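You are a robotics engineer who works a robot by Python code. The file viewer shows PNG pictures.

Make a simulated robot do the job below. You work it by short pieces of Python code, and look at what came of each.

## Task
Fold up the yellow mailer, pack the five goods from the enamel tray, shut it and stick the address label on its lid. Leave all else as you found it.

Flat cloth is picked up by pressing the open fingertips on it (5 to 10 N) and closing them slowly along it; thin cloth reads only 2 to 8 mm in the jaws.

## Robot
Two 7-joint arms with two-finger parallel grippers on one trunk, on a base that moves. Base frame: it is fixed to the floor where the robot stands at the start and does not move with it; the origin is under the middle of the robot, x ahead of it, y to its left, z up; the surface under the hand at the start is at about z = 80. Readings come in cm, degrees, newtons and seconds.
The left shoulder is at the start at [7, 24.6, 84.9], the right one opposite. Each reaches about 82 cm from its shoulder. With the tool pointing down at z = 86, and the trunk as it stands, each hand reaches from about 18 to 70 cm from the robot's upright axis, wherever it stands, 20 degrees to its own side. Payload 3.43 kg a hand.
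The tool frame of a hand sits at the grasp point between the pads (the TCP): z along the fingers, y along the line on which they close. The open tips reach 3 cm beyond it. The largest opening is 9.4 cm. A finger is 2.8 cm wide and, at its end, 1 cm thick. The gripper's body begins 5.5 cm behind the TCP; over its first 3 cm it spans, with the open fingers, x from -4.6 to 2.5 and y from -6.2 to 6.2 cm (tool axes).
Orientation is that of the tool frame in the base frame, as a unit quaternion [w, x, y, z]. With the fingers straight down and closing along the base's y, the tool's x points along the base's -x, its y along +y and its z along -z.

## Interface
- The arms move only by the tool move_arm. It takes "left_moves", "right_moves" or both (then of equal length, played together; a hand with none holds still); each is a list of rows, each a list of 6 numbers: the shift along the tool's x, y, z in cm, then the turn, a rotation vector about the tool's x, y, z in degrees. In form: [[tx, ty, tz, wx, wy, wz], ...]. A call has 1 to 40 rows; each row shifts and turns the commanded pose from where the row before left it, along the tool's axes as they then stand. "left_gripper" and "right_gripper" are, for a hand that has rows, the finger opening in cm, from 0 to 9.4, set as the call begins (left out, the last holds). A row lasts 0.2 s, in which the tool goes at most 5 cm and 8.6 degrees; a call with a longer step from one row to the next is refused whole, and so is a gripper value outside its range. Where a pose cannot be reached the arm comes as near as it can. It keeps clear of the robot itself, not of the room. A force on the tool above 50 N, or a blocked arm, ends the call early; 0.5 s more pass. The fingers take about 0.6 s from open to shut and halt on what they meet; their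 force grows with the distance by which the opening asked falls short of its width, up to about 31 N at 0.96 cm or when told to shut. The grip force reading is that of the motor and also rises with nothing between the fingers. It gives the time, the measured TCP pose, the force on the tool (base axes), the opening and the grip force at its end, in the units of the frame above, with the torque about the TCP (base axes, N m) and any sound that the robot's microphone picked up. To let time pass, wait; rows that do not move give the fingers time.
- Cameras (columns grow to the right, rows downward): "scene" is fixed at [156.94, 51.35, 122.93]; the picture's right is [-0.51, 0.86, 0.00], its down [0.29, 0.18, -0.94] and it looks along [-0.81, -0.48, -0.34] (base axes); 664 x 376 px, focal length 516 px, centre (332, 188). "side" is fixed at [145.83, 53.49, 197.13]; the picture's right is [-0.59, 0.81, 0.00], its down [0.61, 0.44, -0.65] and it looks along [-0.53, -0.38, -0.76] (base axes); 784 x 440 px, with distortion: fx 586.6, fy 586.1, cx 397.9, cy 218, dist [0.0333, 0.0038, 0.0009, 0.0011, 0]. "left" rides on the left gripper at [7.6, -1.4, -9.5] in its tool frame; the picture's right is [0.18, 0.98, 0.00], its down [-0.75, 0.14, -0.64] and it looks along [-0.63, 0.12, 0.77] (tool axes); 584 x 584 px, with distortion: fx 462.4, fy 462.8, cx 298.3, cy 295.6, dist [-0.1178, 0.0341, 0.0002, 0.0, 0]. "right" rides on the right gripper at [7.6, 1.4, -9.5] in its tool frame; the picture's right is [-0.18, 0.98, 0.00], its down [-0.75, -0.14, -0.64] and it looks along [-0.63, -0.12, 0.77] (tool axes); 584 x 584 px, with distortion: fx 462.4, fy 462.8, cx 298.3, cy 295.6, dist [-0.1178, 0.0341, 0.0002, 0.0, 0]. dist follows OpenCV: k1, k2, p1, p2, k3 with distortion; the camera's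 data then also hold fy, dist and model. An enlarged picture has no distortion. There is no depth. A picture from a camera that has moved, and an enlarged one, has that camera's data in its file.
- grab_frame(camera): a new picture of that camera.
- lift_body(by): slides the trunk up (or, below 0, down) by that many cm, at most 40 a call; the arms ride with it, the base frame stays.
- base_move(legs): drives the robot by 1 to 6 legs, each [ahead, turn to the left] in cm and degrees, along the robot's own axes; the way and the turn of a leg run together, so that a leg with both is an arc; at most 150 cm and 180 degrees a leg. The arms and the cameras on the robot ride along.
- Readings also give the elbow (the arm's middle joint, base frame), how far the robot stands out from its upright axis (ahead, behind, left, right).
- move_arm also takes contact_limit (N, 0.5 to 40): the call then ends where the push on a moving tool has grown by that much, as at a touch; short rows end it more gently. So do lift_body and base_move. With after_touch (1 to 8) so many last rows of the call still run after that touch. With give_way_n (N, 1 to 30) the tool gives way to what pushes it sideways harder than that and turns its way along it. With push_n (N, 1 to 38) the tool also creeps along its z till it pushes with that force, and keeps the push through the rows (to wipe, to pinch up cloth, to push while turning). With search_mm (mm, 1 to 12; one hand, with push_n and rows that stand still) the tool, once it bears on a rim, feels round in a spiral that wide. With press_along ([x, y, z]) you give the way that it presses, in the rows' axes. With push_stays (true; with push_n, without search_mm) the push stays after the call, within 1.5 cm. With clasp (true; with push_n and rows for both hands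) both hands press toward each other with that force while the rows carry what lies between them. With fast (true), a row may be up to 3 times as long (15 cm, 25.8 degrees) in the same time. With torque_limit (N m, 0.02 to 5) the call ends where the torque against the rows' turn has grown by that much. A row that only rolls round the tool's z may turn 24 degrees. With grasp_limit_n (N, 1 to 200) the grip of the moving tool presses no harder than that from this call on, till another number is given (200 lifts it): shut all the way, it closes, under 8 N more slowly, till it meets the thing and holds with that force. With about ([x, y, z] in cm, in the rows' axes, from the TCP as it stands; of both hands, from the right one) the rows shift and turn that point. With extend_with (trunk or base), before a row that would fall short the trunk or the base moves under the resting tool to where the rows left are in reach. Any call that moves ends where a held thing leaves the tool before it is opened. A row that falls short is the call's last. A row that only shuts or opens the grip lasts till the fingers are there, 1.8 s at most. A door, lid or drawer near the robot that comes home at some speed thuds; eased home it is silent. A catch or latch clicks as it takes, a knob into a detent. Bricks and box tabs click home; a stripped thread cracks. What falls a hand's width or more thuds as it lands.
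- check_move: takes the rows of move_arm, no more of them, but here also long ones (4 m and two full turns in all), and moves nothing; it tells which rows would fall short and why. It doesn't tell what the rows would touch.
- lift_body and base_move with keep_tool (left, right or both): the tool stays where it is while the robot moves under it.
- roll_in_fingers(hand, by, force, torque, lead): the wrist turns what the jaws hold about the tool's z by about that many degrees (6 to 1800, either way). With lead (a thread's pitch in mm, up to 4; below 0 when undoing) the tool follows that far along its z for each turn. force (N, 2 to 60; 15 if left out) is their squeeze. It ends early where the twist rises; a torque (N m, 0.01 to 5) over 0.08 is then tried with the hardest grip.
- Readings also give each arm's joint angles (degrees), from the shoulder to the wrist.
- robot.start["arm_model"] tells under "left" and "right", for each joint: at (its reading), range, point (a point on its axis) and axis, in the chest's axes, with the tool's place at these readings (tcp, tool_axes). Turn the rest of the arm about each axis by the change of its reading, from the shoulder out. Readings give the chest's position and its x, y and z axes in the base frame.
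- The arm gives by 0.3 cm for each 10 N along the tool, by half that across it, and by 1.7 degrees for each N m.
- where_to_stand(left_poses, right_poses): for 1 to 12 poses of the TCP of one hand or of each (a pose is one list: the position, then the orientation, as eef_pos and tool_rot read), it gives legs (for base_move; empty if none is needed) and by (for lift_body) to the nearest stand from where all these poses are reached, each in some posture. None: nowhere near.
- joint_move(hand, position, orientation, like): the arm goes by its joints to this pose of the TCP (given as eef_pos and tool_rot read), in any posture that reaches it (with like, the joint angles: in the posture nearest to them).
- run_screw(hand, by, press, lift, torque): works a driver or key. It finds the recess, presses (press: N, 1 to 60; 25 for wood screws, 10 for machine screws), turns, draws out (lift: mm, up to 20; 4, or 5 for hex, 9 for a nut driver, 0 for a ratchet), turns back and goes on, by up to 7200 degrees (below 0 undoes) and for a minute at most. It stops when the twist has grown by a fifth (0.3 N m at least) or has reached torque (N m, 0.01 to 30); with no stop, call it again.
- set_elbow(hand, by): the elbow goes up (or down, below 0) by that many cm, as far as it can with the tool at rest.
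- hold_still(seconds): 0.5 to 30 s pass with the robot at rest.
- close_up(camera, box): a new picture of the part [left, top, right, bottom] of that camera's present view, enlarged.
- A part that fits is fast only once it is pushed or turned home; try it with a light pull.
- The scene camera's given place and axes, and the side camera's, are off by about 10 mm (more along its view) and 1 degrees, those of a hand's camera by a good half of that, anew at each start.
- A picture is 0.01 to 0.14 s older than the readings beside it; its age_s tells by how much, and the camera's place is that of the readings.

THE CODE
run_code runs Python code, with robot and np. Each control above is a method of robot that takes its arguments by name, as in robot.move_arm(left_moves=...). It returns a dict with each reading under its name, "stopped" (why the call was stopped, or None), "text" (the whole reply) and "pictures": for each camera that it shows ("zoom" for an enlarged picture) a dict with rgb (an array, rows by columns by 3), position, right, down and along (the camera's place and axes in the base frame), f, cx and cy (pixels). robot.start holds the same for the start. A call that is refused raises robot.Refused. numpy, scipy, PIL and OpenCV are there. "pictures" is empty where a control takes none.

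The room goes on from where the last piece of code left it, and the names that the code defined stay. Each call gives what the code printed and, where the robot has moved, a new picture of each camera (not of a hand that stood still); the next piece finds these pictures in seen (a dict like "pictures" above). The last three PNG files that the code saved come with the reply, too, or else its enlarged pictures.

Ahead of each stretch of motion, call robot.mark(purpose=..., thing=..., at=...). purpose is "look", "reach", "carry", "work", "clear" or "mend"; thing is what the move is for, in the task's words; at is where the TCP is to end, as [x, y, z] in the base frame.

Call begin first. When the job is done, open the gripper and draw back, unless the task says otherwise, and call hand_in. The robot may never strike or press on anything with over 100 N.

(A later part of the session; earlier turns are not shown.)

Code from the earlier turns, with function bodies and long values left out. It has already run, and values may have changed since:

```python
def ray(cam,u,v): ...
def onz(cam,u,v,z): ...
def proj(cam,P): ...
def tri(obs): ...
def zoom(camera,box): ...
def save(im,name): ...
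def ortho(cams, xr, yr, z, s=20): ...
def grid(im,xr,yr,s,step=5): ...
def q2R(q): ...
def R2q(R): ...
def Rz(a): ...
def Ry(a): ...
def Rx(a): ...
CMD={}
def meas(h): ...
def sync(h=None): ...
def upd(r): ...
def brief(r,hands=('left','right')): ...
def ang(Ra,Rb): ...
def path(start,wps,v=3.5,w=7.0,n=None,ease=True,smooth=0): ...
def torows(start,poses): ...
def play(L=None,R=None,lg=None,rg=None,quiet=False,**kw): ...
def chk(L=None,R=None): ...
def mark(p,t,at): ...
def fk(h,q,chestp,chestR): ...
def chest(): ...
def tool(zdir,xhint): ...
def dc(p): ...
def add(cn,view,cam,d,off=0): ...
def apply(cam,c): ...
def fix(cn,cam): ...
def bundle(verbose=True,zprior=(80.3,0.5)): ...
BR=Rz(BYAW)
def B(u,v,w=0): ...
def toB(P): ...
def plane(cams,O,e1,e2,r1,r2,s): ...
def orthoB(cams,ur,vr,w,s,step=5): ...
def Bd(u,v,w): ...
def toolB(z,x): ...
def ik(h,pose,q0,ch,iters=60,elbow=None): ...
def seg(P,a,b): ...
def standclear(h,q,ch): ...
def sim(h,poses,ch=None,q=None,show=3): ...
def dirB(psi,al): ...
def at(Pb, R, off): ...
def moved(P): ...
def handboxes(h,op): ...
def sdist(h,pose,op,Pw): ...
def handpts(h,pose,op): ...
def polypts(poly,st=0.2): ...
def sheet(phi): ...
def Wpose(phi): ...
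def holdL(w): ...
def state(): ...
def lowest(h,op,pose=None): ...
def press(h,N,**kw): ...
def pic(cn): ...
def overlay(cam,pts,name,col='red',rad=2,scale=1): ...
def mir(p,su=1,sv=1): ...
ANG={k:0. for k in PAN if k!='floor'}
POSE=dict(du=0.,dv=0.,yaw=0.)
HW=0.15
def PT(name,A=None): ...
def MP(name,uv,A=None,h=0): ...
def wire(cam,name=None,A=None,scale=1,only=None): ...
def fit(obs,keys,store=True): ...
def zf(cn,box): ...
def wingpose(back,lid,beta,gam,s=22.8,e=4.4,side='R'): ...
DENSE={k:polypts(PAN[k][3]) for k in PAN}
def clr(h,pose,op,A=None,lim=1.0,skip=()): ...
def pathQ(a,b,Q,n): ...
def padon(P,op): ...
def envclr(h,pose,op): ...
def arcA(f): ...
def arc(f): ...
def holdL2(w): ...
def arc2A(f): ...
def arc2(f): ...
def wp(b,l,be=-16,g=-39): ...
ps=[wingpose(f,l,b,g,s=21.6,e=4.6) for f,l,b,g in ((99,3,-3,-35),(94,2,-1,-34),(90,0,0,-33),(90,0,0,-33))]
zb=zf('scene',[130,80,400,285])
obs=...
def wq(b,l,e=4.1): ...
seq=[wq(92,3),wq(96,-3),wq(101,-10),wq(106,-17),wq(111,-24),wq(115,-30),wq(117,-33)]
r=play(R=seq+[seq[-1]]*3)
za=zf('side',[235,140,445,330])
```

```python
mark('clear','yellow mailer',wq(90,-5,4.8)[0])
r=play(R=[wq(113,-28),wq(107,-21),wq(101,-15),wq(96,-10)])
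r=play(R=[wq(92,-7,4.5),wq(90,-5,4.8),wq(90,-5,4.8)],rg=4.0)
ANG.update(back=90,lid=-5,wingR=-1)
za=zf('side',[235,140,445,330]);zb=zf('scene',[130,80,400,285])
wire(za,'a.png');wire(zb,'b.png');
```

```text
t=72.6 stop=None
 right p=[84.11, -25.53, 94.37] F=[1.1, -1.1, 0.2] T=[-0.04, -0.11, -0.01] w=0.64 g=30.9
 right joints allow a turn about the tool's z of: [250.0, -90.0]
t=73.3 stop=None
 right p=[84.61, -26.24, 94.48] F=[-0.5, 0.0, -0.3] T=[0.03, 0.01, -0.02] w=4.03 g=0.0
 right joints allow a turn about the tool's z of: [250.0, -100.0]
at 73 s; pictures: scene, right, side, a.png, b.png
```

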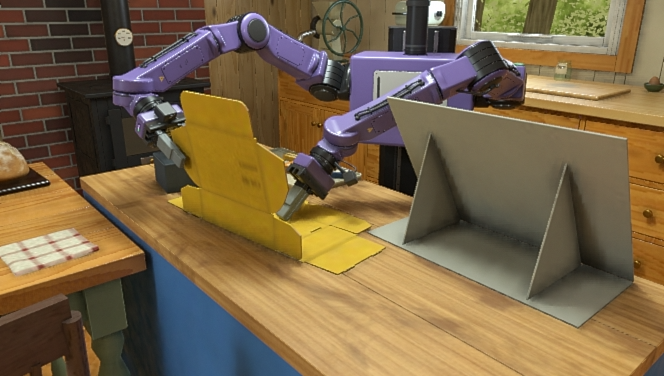

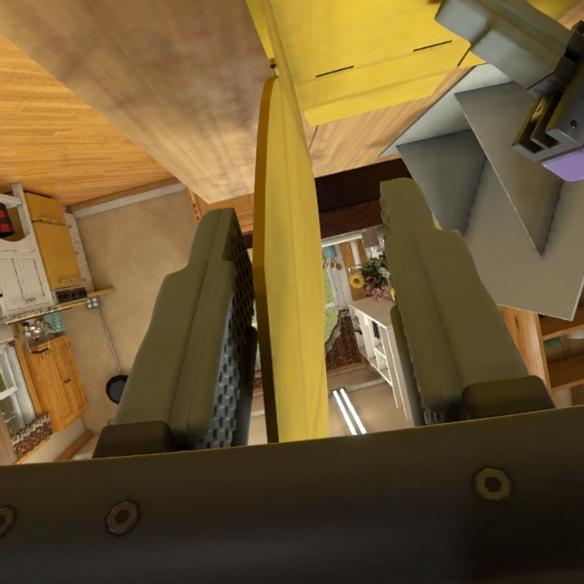

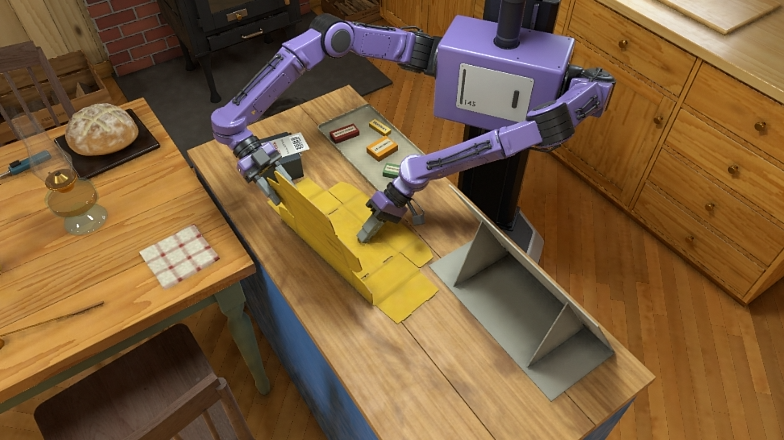

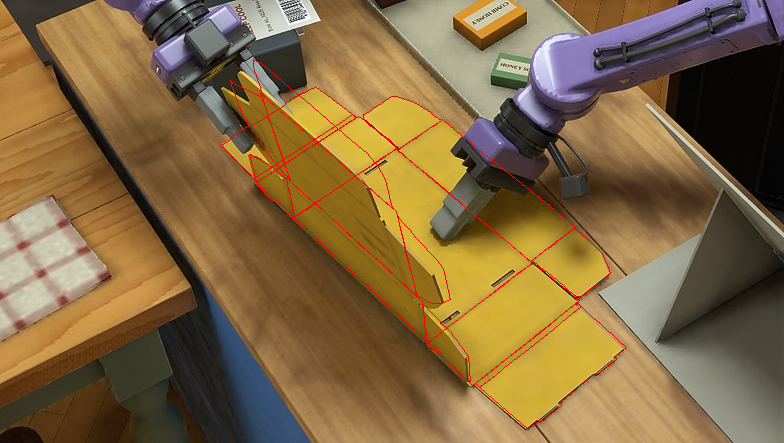

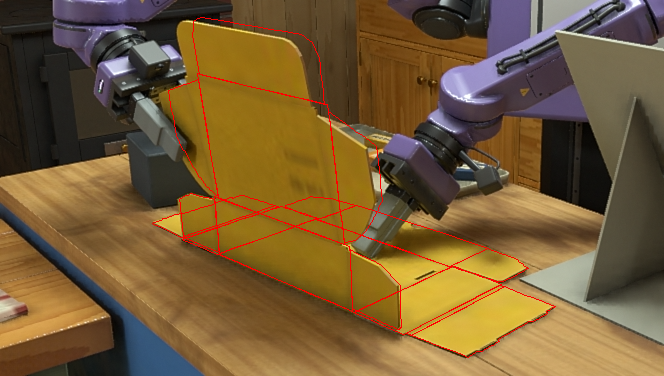

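```python
ANG.update(back=89.5,lid=-11,wingR=-1)
def FB(u,v,w): # point in the blank's floor frame -> world
    R,t=PT('floor');return B(*(R@np.array([u,v,w-HW])+t))
def FR(): return BR@PT('floor')[0]
def toF(P): return (np.array(P)-FB(0,0,0))@FR()
def toolF(z,x): return tool(FR()@np.array(z,float),FR()@np.array(x,float))
def touch(h,name,A,uv,R,op=0,off=(0,0,3),gap=0.3,side=-1):
    """tool point off is put at panel point uv, then backed off along the panel normal till the hand just touches"""
    Rp,t=PT(name,A);n=side*(BR@Rp)[:,2];P=MP(name,uv,A)[0];W=MP(name,DENSE[name],A)
    p=P-R@np.array(off,float)+n*5
    for i in range(40):
        d=min(sdist(h,(p,R),op,W).values())-gap
        if abs(d)<0.01:break
        p=p-n*d*0.9
    return (p,R)
def earpose(h,name,th,K,rho=4.6,hh=2.3,x=(-1,0,0)):
    sg=1 if name[-1]=='L' else -1;su=1 if name[1]=='b' else -1
    d=[np.interp(th,K[:,0],K[:,i]) for i in(1,2,3)]
    return touch(h,name,{**ANG,**POSE,name:th},(su*(7.3+hh),sg*(11+rho)),toolF(d,x))
KE=np.array([[-10,-0.1,0.70,-0.71],[0,-0.1,0.70,-0.71],[30,0,0.62,-0.78],[60,0.15,0.5,-0.85],[90,0.25,0.4,-0.88],[130,0.32,0.3,-0.9]])
ths=[-8,0,9,18,27,36,45,54,63,72,81,90,99,108,116,122,125]
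EP=[earpose('right','ebR',t,KE) for t in ths]
for t,P in list(zip(ths,EP))[::2]:
    print(t,toF(P[0]+3*P[1][:,2]),clr('right',P,0,{**ANG,**POSE,'ebR':t},1.5),envclr('right',P,0))
sync('right');c=CMD['right']
w1=(c[0]-c[1][:,2]*5.0,c[1]);w2=(EP[0][0]-EP[0][1][:,2]*5+FR()@np.array([0.3,0,0]),EP[0][1])
ap=path(c,[w1,w2,EP[0]],v=2.5,w=8,smooth=1)
for P in ap: print(clr('right',P,0 if P is not ap[0] else 4,lim=1.5),envclr('right',P,0))
sim('right',ap+EP,show=5)
```

```text
-8 [  9.74 -15.3    2.43] {'ebR': ('fm0', 0.3), 'wingR': ('body', 0.76)} tab 1.7(fm0) disp 4.1(body2)
9 [  8.37 -15.82   2.44] {'ebR': ('fp0', 0.3), 'wingR': ('body', 0.85)} tab 1.8(fm0) disp 2.5(body2)
27 [  6.89 -15.94   2.45] {'ebR': ('fp0', 0.31), 'wingR': ('body', 0.34)} tab 1.9(fm0) disp 1.7(body)
45 [  5.42 -15.6    2.47] {'ebR': ('fp0', 0.3), 'wingR': ('body', -0.53)} tab 1.9(fm0) disp 1.9(body)
63 [  4.03 -14.68   2.48] {'ebR': ('fp0', 0.31), 'wingR': ('body', 1.3)} tab 1.9(fm0) disp 2.9(body)
81 [  3.01 -13.19   2.49] {'ebR': ('fp0', 0.3)} tab 1.9(fm0) disp 4.4(body)
99 [  2.58 -11.54   2.49] {'ebR': ('fp0', 0.3)} tab 1.9(fm0) disp 6.1(body)
116 [  2.49 -10.42   2.49] {'ebR': ('fp0', 0.3)} tab 1.9(fm0) disp 7.4(body)
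125 [ 2.6  -9.72  2.49] {'ebR': ('fp0', 0.3)} tab 1.9(fm0) disp 8.3(body)
{'wingR': ('fm2', 0.66)} tab 11.4(cam) disp 4.3(cam)
{'wingR': ('fm0', -0.06)} tab 12.3(cam) disp 5.0(cam)
{'wingR': ('fm0', -0.11)} tab 12.8(cam) disp 5.6(cam)
{'wingR': ('fm0', -0.14)} tab 12.7(cam) disp 5.6(cam)
{'wingR': ('fp0', 0.0)} tab 11.9(fm0) disp 5.2(cam)
{'wingR': ('fp0', 0.01)} tab 11.1(fm0) disp 4.8(cam)
{'wingR': ('fp0', 0.64)} tab 10.2(fm0) disp 4.7(cam)
{'wingR': ('fp0', 1.5)} tab 9.4(fm0) disp 4.9(cam)
{} tab 8.7(fm0) disp 5.1(cam)
{} tab 7.9(fm0) disp 5.4(cam)
{} tab 7.2(fm0) disp 5.7(cam)
{} tab 6.5(fm0) disp 5.9(body)
{} tab 5.6(fm0) disp 5.2(body)
{'ebR': ('fm0', 1.46)} tab 4.2(fm0) disp 4.7(body2)
{'ebR': ('fm0', 1.22)} tab 2.8(fm0) disp 4.2(body2)
{'ebR': ('fm0', 0.99), 'wingR': ('body', 0.76)} tab 1.7(fm0) disp 4.1(body2)
4 [ 130.   33.  -14.   54.   76. -102.  -54.] err 0.00 stand 45.0 elb [-26. -30.  35.] wr [  6. -35.  26.] d 58.3
9 [ 122.   31.  -16.   47.   77. -103.  -15.] err 0.00 stand 44.6 elb [-25. -29.  32.] wr [  7. -35.  24.] d 59.6
14 [ 112.   29.  -14.   42.   78. -103.   12.] err 0.00 stand 42.4 elb [-23. -27.  29.] wr [  8. -32.  19.] d 60.5
19 [123.  23. -22.  62.  75. -89.  -1.] err 0.00 stand 41.4 elb [-25. -25.  34.] wr [  5. -31.  19.] d 56.7
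24 [137.   7. -29.  90.  76. -63. -19.] err 0.00 stand 37.6 elb [-30. -19.  41.] wr [ -3. -26.  21.] d 48.3
29 [140.  -6. -26. 101.  78. -49. -23.] err 0.00 stand 31.7 elb [-33. -14.  42.] wr [ -7. -19.  22.] d 44.6
32 [140. -10. -26. 101.  79. -46. -22.] err 0.00 stand 30.0 elb [-34. -12.  42.] wr [ -7. -16.  22.] d 44.4
at 73 s; pictures: none, as the robot has not moved
```

```python
KE=np.array([[-10,-0.08,0.72,-0.69],[0,-0.05,0.72,-0.69],[9,0.04,0.70,-0.71],[27,0.2,0.63,-0.75],[45,0.3,0.52,-0.8],[60,0.32,0.45,-0.84],[90,0.3,0.4,-0.87],[130,0.32,0.3,-0.9]])
EP=[earpose('right','ebR',t,KE) for t in ths]
for t,P in list(zip(ths,EP))[:10]:
    print(t,toF(P[0]+3*P[1][:,2]),clr('right',P,0,{**ANG,**POSE,'ebR':t},2),envclr('right',P,0))
c=CMD['right']
w1=(c[0]-c[1][:,2]*6.0+FR()@np.array([0.6,-0.5,0]),c[1]);w2=(EP[0][0]-EP[0][1][:,2]*5+FR()@np.array([0.3,-0.5,0]),EP[0][1])
a1=path(c,[w1],n=3);ap=path(w1,[w2,EP[0]],v=2.5,w=8,smooth=1)
for P in ap: print(clr('right',P,0,lim=1.5),end=' ')
```

```text
-8 [  9.81 -15.3    2.43] {'ebR': ('fm1', 0.3), 'wingR': ('body', 1.03), 'outR': ('fm0', 1.89)} tab 1.7(fm0) disp 3.8(body2)
0 [  9.02 -15.6    2.44] {'ebR': ('fp0', 0.3), 'wingR': ('body', 1.28), 'outR': ('fm0', 1.62)} tab 1.8(fm0) disp 2.6(body2)
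9 [  8.37 -15.82   2.44] {'ebR': ('fp0', 0.3), 'wingR': ('body', 1.19), 'outR': ('fm0', 1.55)} tab 1.8(fm0) disp 1.0(body2)
18 [  7.67 -15.95   2.45] {'ebR': ('fp0', 0.31), 'wingR': ('body', 0.98), 'outR': ('fm0', 1.5)} tab 1.7(fm0) disp 0.9(body2)
27 [  6.95 -15.97   2.45] {'ebR': ('fp0', 0.31), 'wingR': ('body', 0.79), 'outR': ('fm0', 1.46)} tab 1.7(fm0) disp 1.0(body2)
36 [  6.22 -15.89   2.46] {'ebR': ('fp0', 0.31), 'wingR': ('body', 0.36), 'outR': ('fm0', 1.44)} tab 1.7(fm0) disp 1.4(body2)
45 [  5.46 -15.64   2.47] {'ebR': ('fp0', 0.3), 'wingR': ('body', 1.41), 'outR': ('fm0', 1.42)} tab 1.7(fm0) disp 1.7(body)
54 [  4.73 -15.27   2.47] {'ebR': ('fp0', 0.31), 'outR': ('fm0', 1.45)} tab 1.7(fm0) disp 2.2(body)
63 [  4.07 -14.75   2.48] {'ebR': ('fp0', 0.31), 'outR': ('fm0', 1.48)} tab 1.7(fm0) disp 2.8(body)
72 [  3.47 -14.03   2.48] {'ebR': ('fp0', 0.3), 'outR': ('fm0', 1.5)} tab 1.7(fm0) disp 3.4(body)
{'wingR': ('fm0', 0.89)} {'wingR': ('fp0', 0.98)} {'wingR': ('fp0', 1.0)} {'wingR': ('fp0', 1.04)} {'wingR': ('fp0', 1.34)} {} {} {} {} {} {} {} {'ebR': ('fm0', 1.42)} {'ebR': ('fp0', 1.21)} {'ebR': ('fp0', 1.05), 'wingR': ('body', 1.03)}
at 73 s; pictures: none, as the robot has not moved
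```

```python
KE=np.array([[-10,-0.08,0.69,-0.72],[0,-0.05,0.69,-0.72],[9,0.02,0.66,-0.75],[27,0.18,0.59,-0.79],[45,0.3,0.5,-0.81],[60,0.32,0.45,-0.84],[90,0.3,0.4,-0.87],[130,0.32,0.3,-0.9]])
EP=[earpose('right','ebR',t,KE,hh=2.6) for t in ths]
print([envclr('right',P,0) for P in EP[1:6]])
w2=(EP[0][0]-EP[0][1][:,2]*5+FR()@np.array([0.3,-0.5,0]),EP[0][1]);ap=path(w1,[w2,EP[0]],v=2.5,w=8,smooth=1)
mark('reach','yellow mailer',EP[0][0])
r=play(R=a1,quiet=True)
r=play(R=ap,rg=0)
za=zf('side',[235,140,385,270]);zb=zf('scene',[120,120,270,240])
wire(za,'a.png');wire(zb,'b.png');print(toF(meas('right')[0]+3*meas('right')[1][:,2]))
```

```text
['tab 2.1(fm0) disp 2.9(body2)', 'tab 2.2(fm0) disp 2.0(body2)', 'tab 2.1(fm0) disp 1.8(body)', 'tab 2.1(fm0) disp 1.6(body)', 'tab 2.0(fm0) disp 1.7(body)']
t=78.0 stop=None
 right p=[86.59, -29.31, 85.13] F=[0.7, 0.2, 0.1] T=[-0.02, -0.02, -0.02] w=0.0 g=21.2
 right joints allow a turn about the tool's z of: [160.0, -180.0]
[ 10.13 -15.39   2.78]
at 78 s; pictures: scene, right, side, a.png, b.png
```

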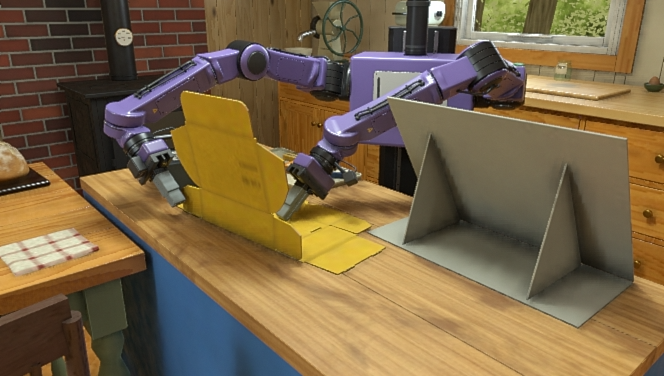

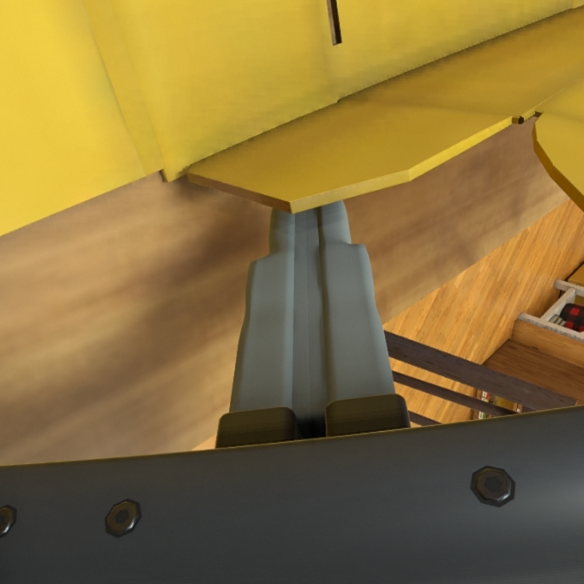

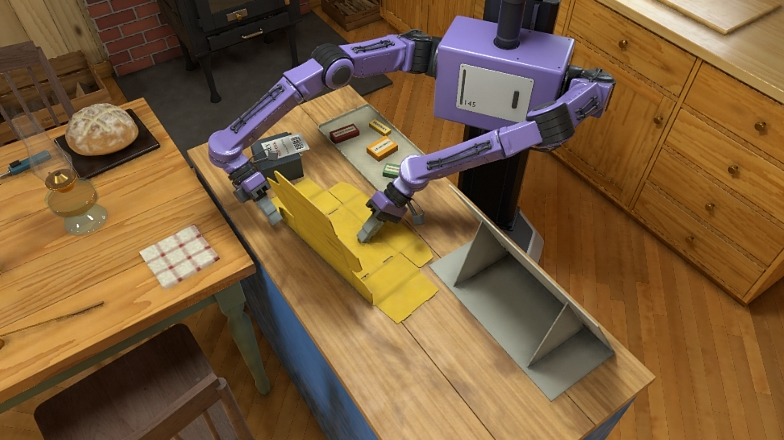

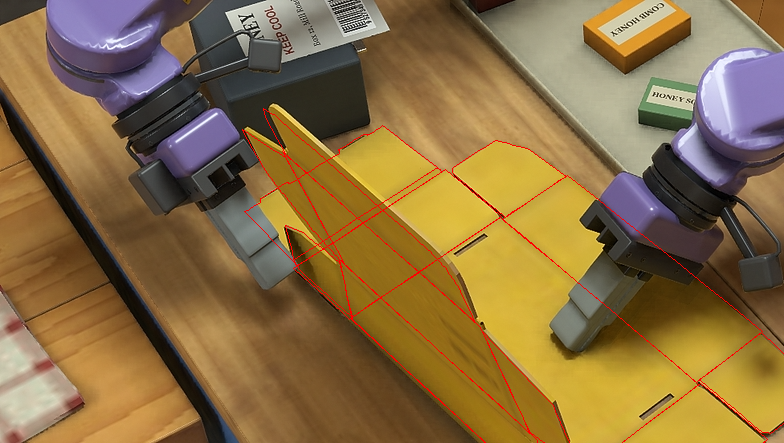

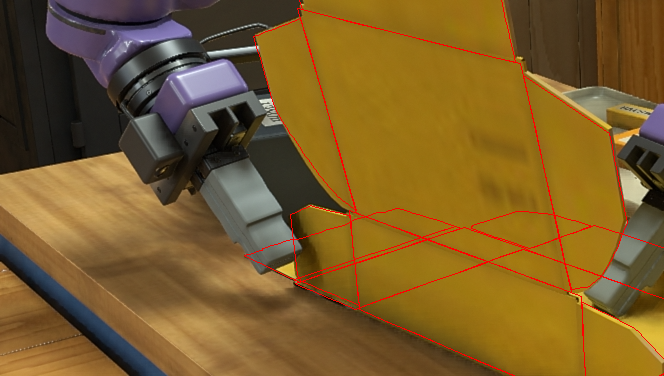

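```python
sync('right')
mark('work','yellow mailer',EP[-1][0])
r=play(R=EP[1:]+[EP[-1]]*3);brief(r,['left'])
ANG.update(ebR=125)
rc=pic('right');wire(rc,'a.png',only=['ebR','floor','back','outR'])
za=zf('side',[235,140,385,270]);wire(za,'b.png');
```

```text
! right off by [-0.3   0.17  0.07] 0.2 deg
t=81.9 stop=None
 right p=[79.02, -20.81, 85.75] F=[0.1, -2.5, 1.1] T=[-0.08, 0.0, -0.05] w=0.0 g=21.7
 right joints allow a turn about the tool's z of: [190.0, -240.0]
t=81.9 stop=None
 left p=[74.94, -6.88, 82.75] F=[-8.8, 6.1, 22.4] T=[0.04, -0.11, 0.04] w=0.0 g=21.8
 right joints allow a turn about the tool's z of: [190.0, -240.0]
at 82 s; pictures: scene, right, left, side, a.png, b.png
```

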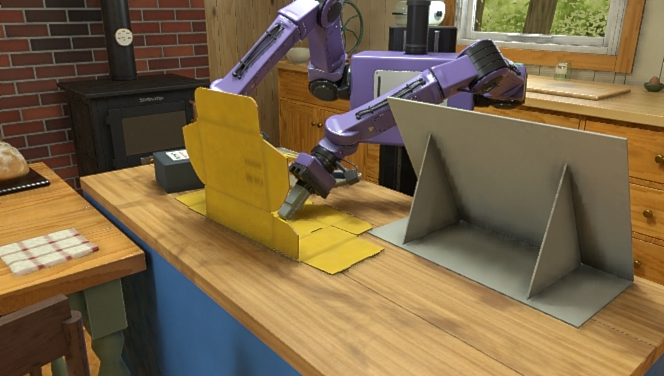

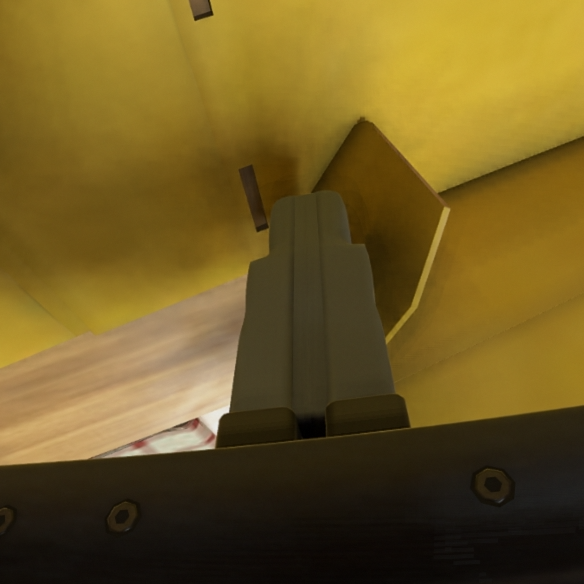

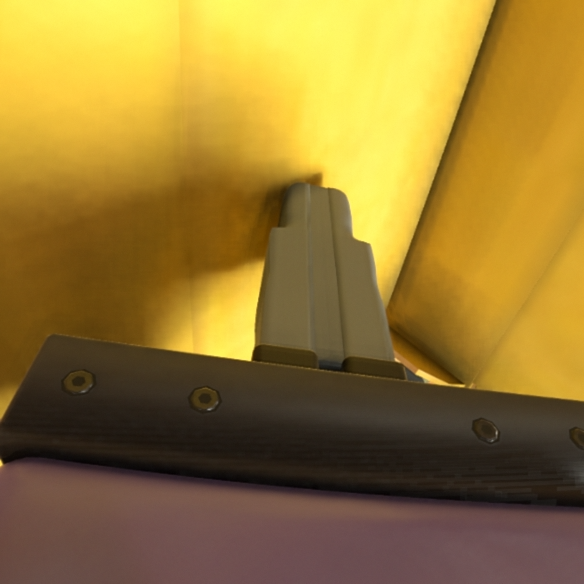

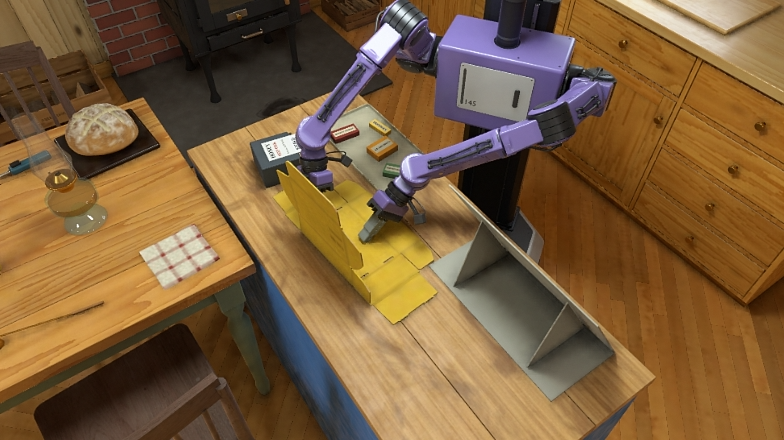

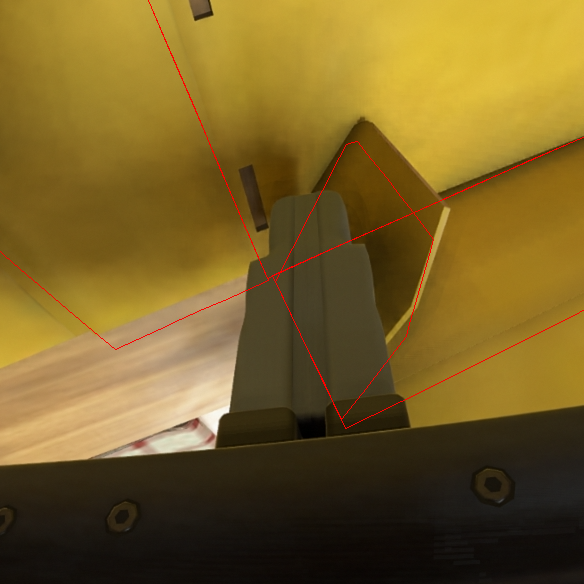

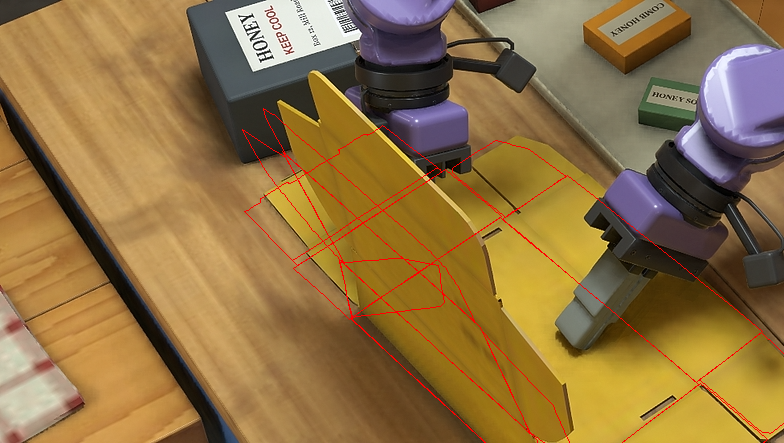

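```python
za=zf('side',[235,140,445,330]);zb=zf('scene',[130,80,400,285])
save(za['rgb'],'a.png');save(zb['rgb'],'b.png')
```

```text
at 82 s; pictures: a.png, b.png
```

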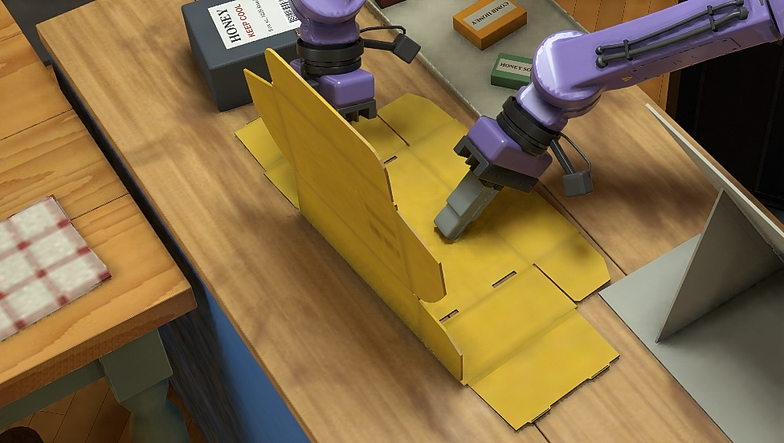

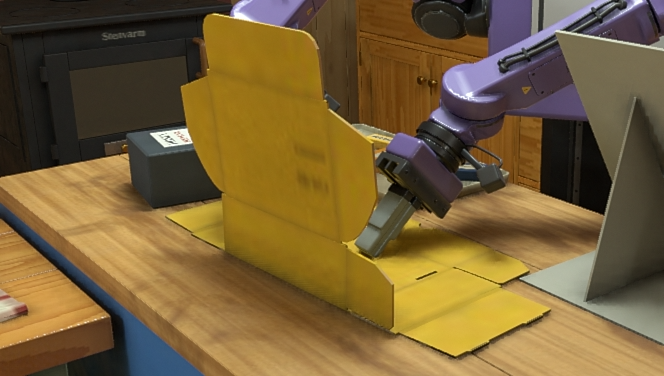

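```python
obs=[(za,'floor',(-3.89,10.62),(504,279)),(za,'floor',(3.89,10.62),(448,316)),(zb,'floor',(-3.89,10.62),(427,275)),(za,'floor',(-7.5,11.1),(534,265)),(za,'floor',(-7.5,-11.1),(409,146)),
 (za,'inL',(-6.8,25.55),(619,356)),(za,'inL',(6.8,25.55),(516,430)),(za,'inR',(6.8,-25.55),(235,133)),(zb,'inR',(6.8,-25.55),(166,216)),(zb,'inL',(6.8,25.55),(454,356)),
 (za,'wingR',(25.75,-16.25),(244,69)),(zb,'wingR',(25.75,-16.25),(181,86)),
 (za,'lid',(28.55,10.3),(396,205)),(zb,'lid',(28.55,10.3),(326,101)),(zb,'lid',(28.55,-10.3),(207,69)),(zb,'lid',(14.4,10.3),(344,243)),(za,'lid',(14.4,10.3),(418,297)),(zb,'lid',(14.4,-10.3),(223,192)),
 (za,'wingL',(25.75,16.25),(440,264)),(zb,'wingL',(25.75,16.25),(372,144)),(zb,'ebL',(12.4,17.95),(393,286)),(za,'ebL',(12.4,17.95),(461,355)),
 (rc,'floor',(3.89,-10.62),(254,199)),(rc,'ebR',(12.4,-17.95),(446,208)),(rc,'ebR',(13.65,-15.4),(416,305)),(rc,'ebR',(8,-17.95),(370,123))]
fit(obs,['du','dv','yaw','back','lid','wingR','wingL','ebL','ebR'])
wire(rc,'a.png',only=['ebR','floor','back','outR']);
print(toB(MP('inR',[(-6.8,-25.55),(-5.1,-25.85),(-2.6,-25.85),(0,-25.55),(5.1,-25.85)])),toB(MP('front',[(-14.1,-11),(-14.1,-4),(-14.1,5)])))
```

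```text
{'du': -3.02, 'dv': 0.02, 'yaw': -5.69, 'back': 93.21, 'lid': -7.45, 'wingR': -0.7, 'wingL': -0.2, 'ebL': -2.72, 'ebR': 132.8} res [ 0.  1. -2.  3. -1.  1. -1. -0. -1. -0.  2.  0.  1.  3. -1.  1. -1.  2.  1.  4. -0. -0.  0.  1.  0.  2.  2.  2. -0.  1. -1. -1. -2. -5.  3.  1. -0.
  1.  1.  1. -0. -1.  0.  1. -6.  1.  5. -2. -4.  4.  0. -2.]
[[-12.32 -24.73   0.15]
 [-10.66 -25.2    0.15]
 [ -8.17 -25.44   0.15]
 [ -5.55 -25.4    0.15]
 [ -0.51 -26.21   0.15]] [[-18.14  -9.53   0.15]
 [-17.45  -2.56   0.15]
 [-16.55   6.39   0.15]]
at 82 s; pictures: a.png
```

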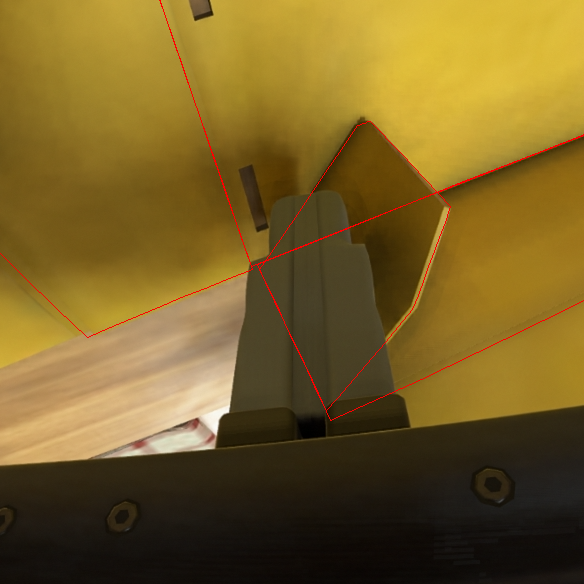

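```python
ANG.update(back=91)
ps=[earpose('right','ebR',t,KE,hh=h_) for t,h_ in((124,2.6),(112,2.6),(100,2.8),(88,3.2),(76,4.2))]
ps+=path(ps[-1],[(ps[-1][0]+FR()@np.array([-1.5,0,5.5]),ps[-1][1])],n=3)
mark('clear','yellow mailer',ps[-1][0])
r=play(R=ps);brief(r,['left'])
ANG.update(ebR=88)
rc=pic('right');wire(rc,'a.png',only=['ebR','floor','back','outR']);
```

```text
t=84.8 stop=None
 right p=[76.26, -24.65, 92.65] F=[0.0, 0.0, 0.6] T=[0.03, -0.01, -0.02] w=0.0 g=21.7
 right joints allow a turn about the tool's z of: [190.0, -250.0]
t=84.8 stop=None
 left p=[74.98, -6.9, 82.74] F=[-6.2, 5.2, 24.0] T=[0.02, -0.17, 0.04] w=0.0 g=21.1
 right joints allow a turn about the tool's z of: [190.0, -250.0]
at 85 s; pictures: scene, right, side, a.png
```

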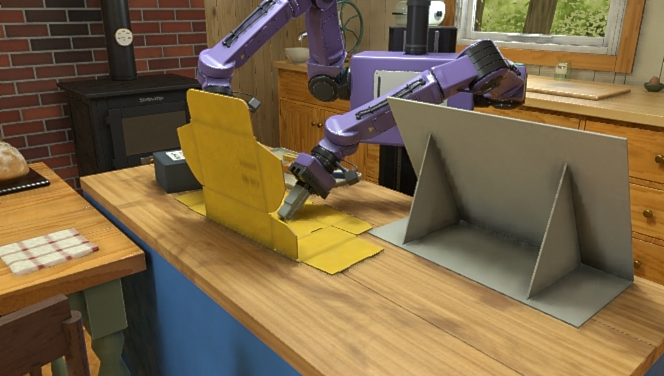

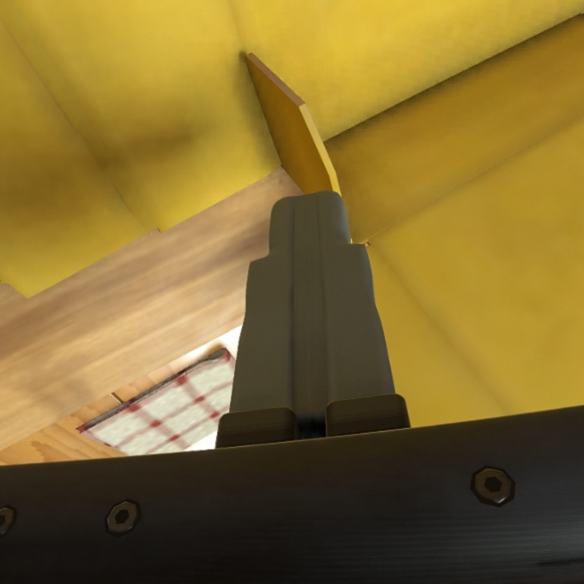

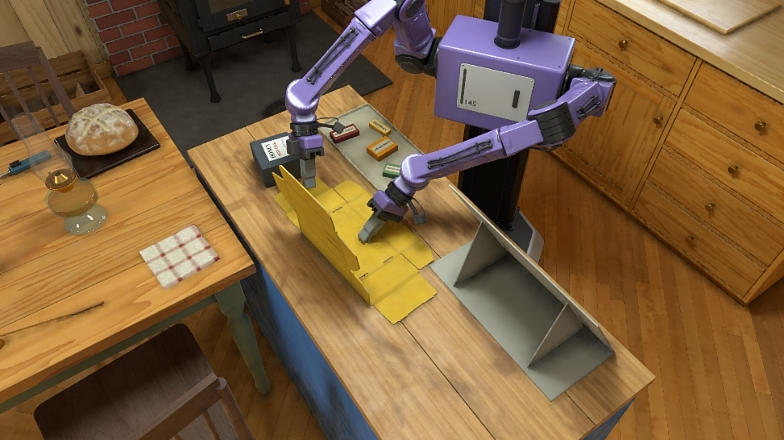

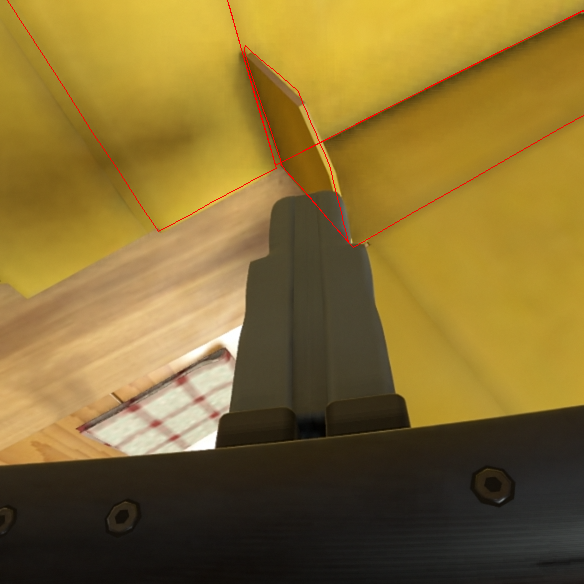

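```python
ANG.update(ebR=90,back=90,lid=-10)
def atF(Pf,R,off): return (FB(*Pf)-R@np.array(off,float),R)
RHr=toolF((0.14,0.22,-0.96),(-1,0,0))
def holdR(w): return atF((2.2,-4.2,w),RHr,(0,0,3))
VF=5.0
def frontpose(th,rad,tilt,op=9.4,dw=0):
    t=np.radians(tilt);a=np.radians(th);R=toolF((np.sin(t),0,-np.cos(t)),(0,1,0))
    return atF((-7.3-rad*np.cos(a),VF,HW+rad*np.sin(a)+dw),R,(0,-op/2,3))
f0=frontpose(0,7.5,4,dw=1.5)
mark('reach','yellow mailer',f0[0])
l0=CMD['left'];r=play(L=path(l0,[(l0[0]+[0,0,2.6],l0[1])],n=3));sync()
pl=path(CMD['left'],[(f0[0]+[0,0,5],f0[1]),f0],v=2.5,w=6,smooth=2)
pr=path(CMD['right'],[holdR(10),holdR(1.6)],n=len(pl),smooth=2)
sim('left',pl+[frontpose(a,5.5,min(30,4+a*.6)) for a in range(0,133,12)],show=4);sim('right',pr,show=20)
def hh(pl_,ol,pr_,or_):
    s=sdist('right',pr_,or_,handpts('left',pl_,ol)[0]);n=min(s,key=s.get);return n,round(s[n],1)
for a,b in zip(pl,pr): print(hh(a,9.4,b,0),clr('right',b,0,lim=1.2),clr('left',a,9.4,lim=1.2))
for a in range(0,133,22):
    P=frontpose(a,5.5,min(30,4+a*.6));print(a,hh(P,9.4,holdR(0.6),0),clr('right',holdR(0.6),0,{**ANG,**POSE,'front':a},2.5,skip=['floor']))
print(chk(pl,pr))
```

```text
! left off by [-0.12 -0.08 -1.14] 1.5 deg
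t=86.0 stop=None
 left p=[75.33, -7.17, 84.12] F=[-0.4, -0.7, -0.3] T=[0.02, -0.01, -0.01] w=0.0 g=21.8
 left joints allow a turn about the tool's z of: [140.0, -80.0]
3 [114.  -9.  63.  69.  90.  59. 118.] err 0.00 stand 6.0 elb [-44.  26.  32.] wr [-18.   6.  24.] d 54.8
7 [114. -15.  62.  51. 101.  90.  92.] err 0.00 stand 5.8 elb [-43.  23.  31.] wr [-14.   6.  28.] d 58.9
11 [105. -21.  58.  41. 100.  89.  89.] err 0.01 stand 5.6 elb [-42.  21.  27.] wr [-12.   6.  22.] d 60.6
15 [120.  -5.  61.  77.  89.  57. 126.] err 0.00 stand 5.8 elb [-45.  28.  35.] wr [-20.   7.  26.] d 52.6
19 [116. -11.  63.  61.  92.  62. 114.] err 0.00 stand 5.6 elb [-44.  25.  33.] wr [-16.   6.  27.] d 56.9
22 [109. -18.  62.  46.  94.  64. 106.] err 0.00 stand 5.5 elb [-42.  22.  29.] wr [-13.   6.  26.] d 59.8
10 [135. -17. -25.  90.  68. -57.   6.] err 0.00 stand 22.4 elb [-34.  -8.  39.] wr [-5. -9. 23.] d 48.5
('body', 9.6) {} {'floor': ('fm0', -0.0), 'front': ('fm0', -0.49)}
('body', 8.0) {} {'floor': ('fm0', 0.27), 'front': ('fm0', -0.45)}
('body', 6.5) {} {'front': ('fm0', 0.14)}
('body', 5.1) {} {}
('body', 4.1) {} {}
('body', 3.6) {} {}
('body2', 3.0) {} {}
('body2', 2.5) {} {}
('body2', 2.6) {} {}
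('body2', 2.7) {} {}
('body2', 2.7) {'floor': ('fm0', 1.05)} {}
0 ('body', 1.1) {'back': ('body', 2.09), 'lid': ('body', 1.95), 'ebR': ('body', 1.4), 'wingR': ('body', 1.91)}
22 ('body2', 2.6) {'back': ('body', 2.09), 'lid': ('body', 1.95), 'ebR': ('body', 1.4), 'wingR': ('body', 1.91)}
44 ('body', 3.7) {'back': ('body', 2.09), 'lid': ('body', 1.95), 'ebR': ('body', 1.4), 'wingR': ('body', 1.91)}
66 ('body', 3.6) {'back': ('body', 2.09), 'lid': ('body', 1.95), 'ebR': ('body', 1.4), 'wingR': ('body', 1.91)}
88 ('body2', 3.3) {'back': ('body', 2.09), 'lid': ('body', 1.95), 'ebR': ('body', 1.4), 'wingR': ('body', 1.91)}
110 ('body2', 2.6) {'back': ('body', 2.09), 'lid': ('body', 1.95), 'ebR': ('body', 1.4), 'wingR': ('body', 1.91)}
132 ('body2', 2.1) {'front': ('body', 2.42), 'back': ('body', 2.09), 'lid': ('body', 1.95), 'efR': ('body', 2.48), 'ebR': ('body', 1.4), 'wingR': ('body', 1.91)}
every row is in reach
at 86 s; pictures: scene, right, left, side
```

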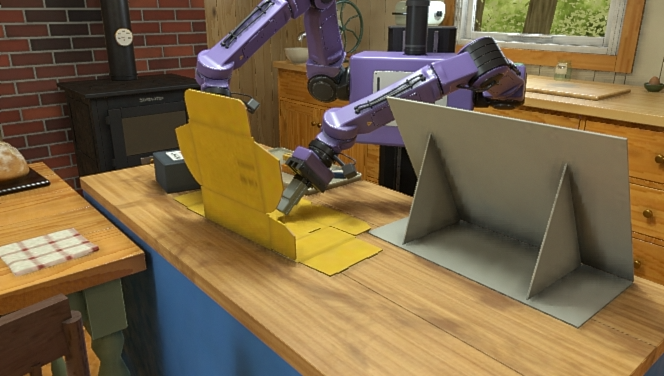

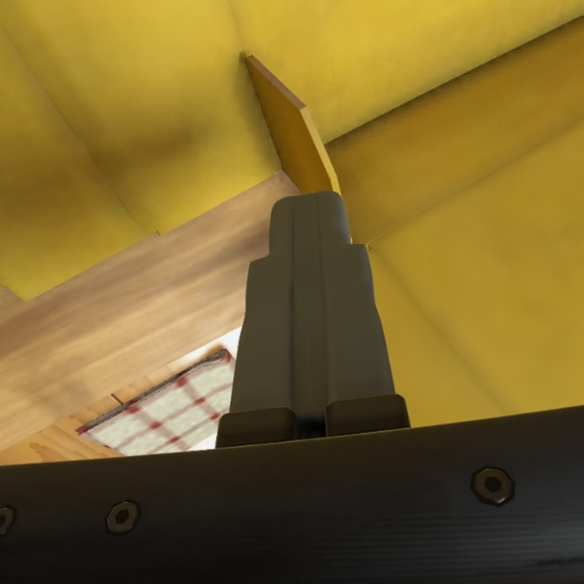

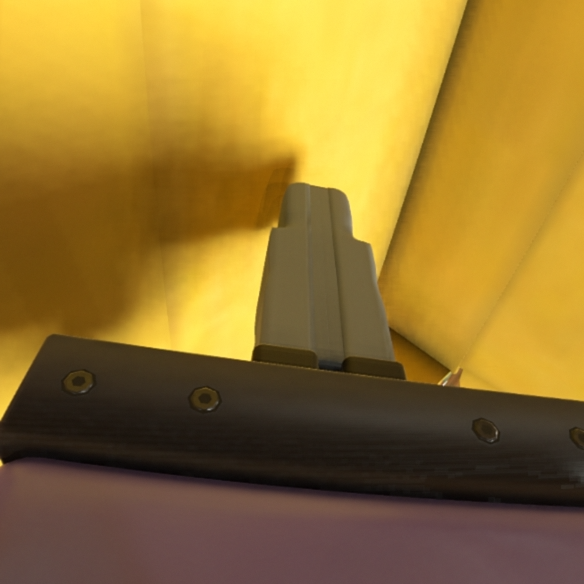

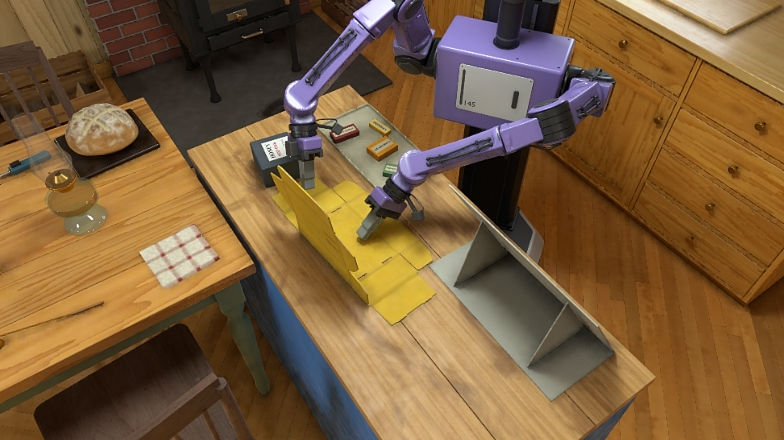

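```python
VF=5.6
RHr=toolF((0.12,0.2,-0.97),(-1,0,0))
def holdR(w): return atF((2.2,-4.8,w),RHr,(0,0,3))
f0=frontpose(0,7.6,4,dw=1.3)
pl=path(CMD['left'],[(f0[0]+[0,0,6],f0[1]),f0],v=2.5,w=6,smooth=2)
pr=path(CMD['right'],[holdR(10.5),holdR(1.6)],n=len(pl),smooth=2)
print([clr('right',b,0,lim=1.0) for b in pr])
r=play(pl[:5],pr[:5],quiet=True)
r=play(pl[5:],pr[5:],lg=9.4);state();sync()
mark('work','yellow mailer',holdR(0.5)[0])
r=play(R=path(CMD['right'],[holdR(-0.2)],v=0.5,ease=False),contact_limit=6);print(lowest('right',0))
r=press('right',20)
lc=pic('left');wire(lc,'a.png',only=['front','floor','efR','outR'],scale=2);
za=zf('side',[235,140,445,330]);wire(za,'b.png');
```

```text
[{}, {}, {}, {}, {}, {}, {}, {}, {}, {}, {}]
  ! right off by [-0.17  0.22  0.35] 0.2 deg
  ! right off by [-0.42  0.12  0.3 ] 0.2 deg
t=90.2 stop=None
 left p=[70.65, -2.06, 84.98] F=[0.1, 0.2, -0.7] T=[0.01, -0.03, 0.01] w=9.38 g=0.0
 right p=[79.27, -15.67, 85.02] F=[-0.6, -1.0, 0.4] T=[0.03, -0.06, 0.01] w=0.0 g=21.4
 left joints allow a turn about the tool's z of: [260.0, -80.0] | right joints allow a turn about the tool's z of: [90.0, -250.0]
left [109. -14.  61.  53.  98.  87.  94.] tcp [-12.7    6.71   4.78] elb [-43.  24.  30.] wr [-14.   7.  24.] stand 4.3 chest z 102.01
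right [138. -10. -18.  90.  54. -54.  12.] tcp [-2.16 -5.48  4.82] elb [-33. -11.  41.] wr [-5. -9. 23.] stand 22.4 chest z 102.01
t=92.1 stop=stopped in row 5 (right hand): the force on the tool changed by as much as was asked; the commanded pose now lies on the row's line, as far along as the tool got
 right p=[79.75, -15.89, 83.43] F=[0.3, -0.4, 2.7] T=[0.03, 0.03, 0.04] w=0.0 g=21.0
 right joints allow a turn about the tool's z of: [120.0, -250.0] | stopped in row 5 (right hand): the force on the tool changed by as much as was asked; the commanded pose now lies on the row's line, as far along as the tool got
[-2.71 -5.86 -0.06]
t=92.9 stop=None
 right p=[79.81, -15.79, 83.48] F=[-0.4, -0.7, 17.0] T=[0.05, 0.13, 0.03] w=0.0 g=21.8
 right joints allow a turn about the tool's z of: [130.0, -250.0]
at 93 s; pictures: scene, right, left, side, a.png, b.png
```

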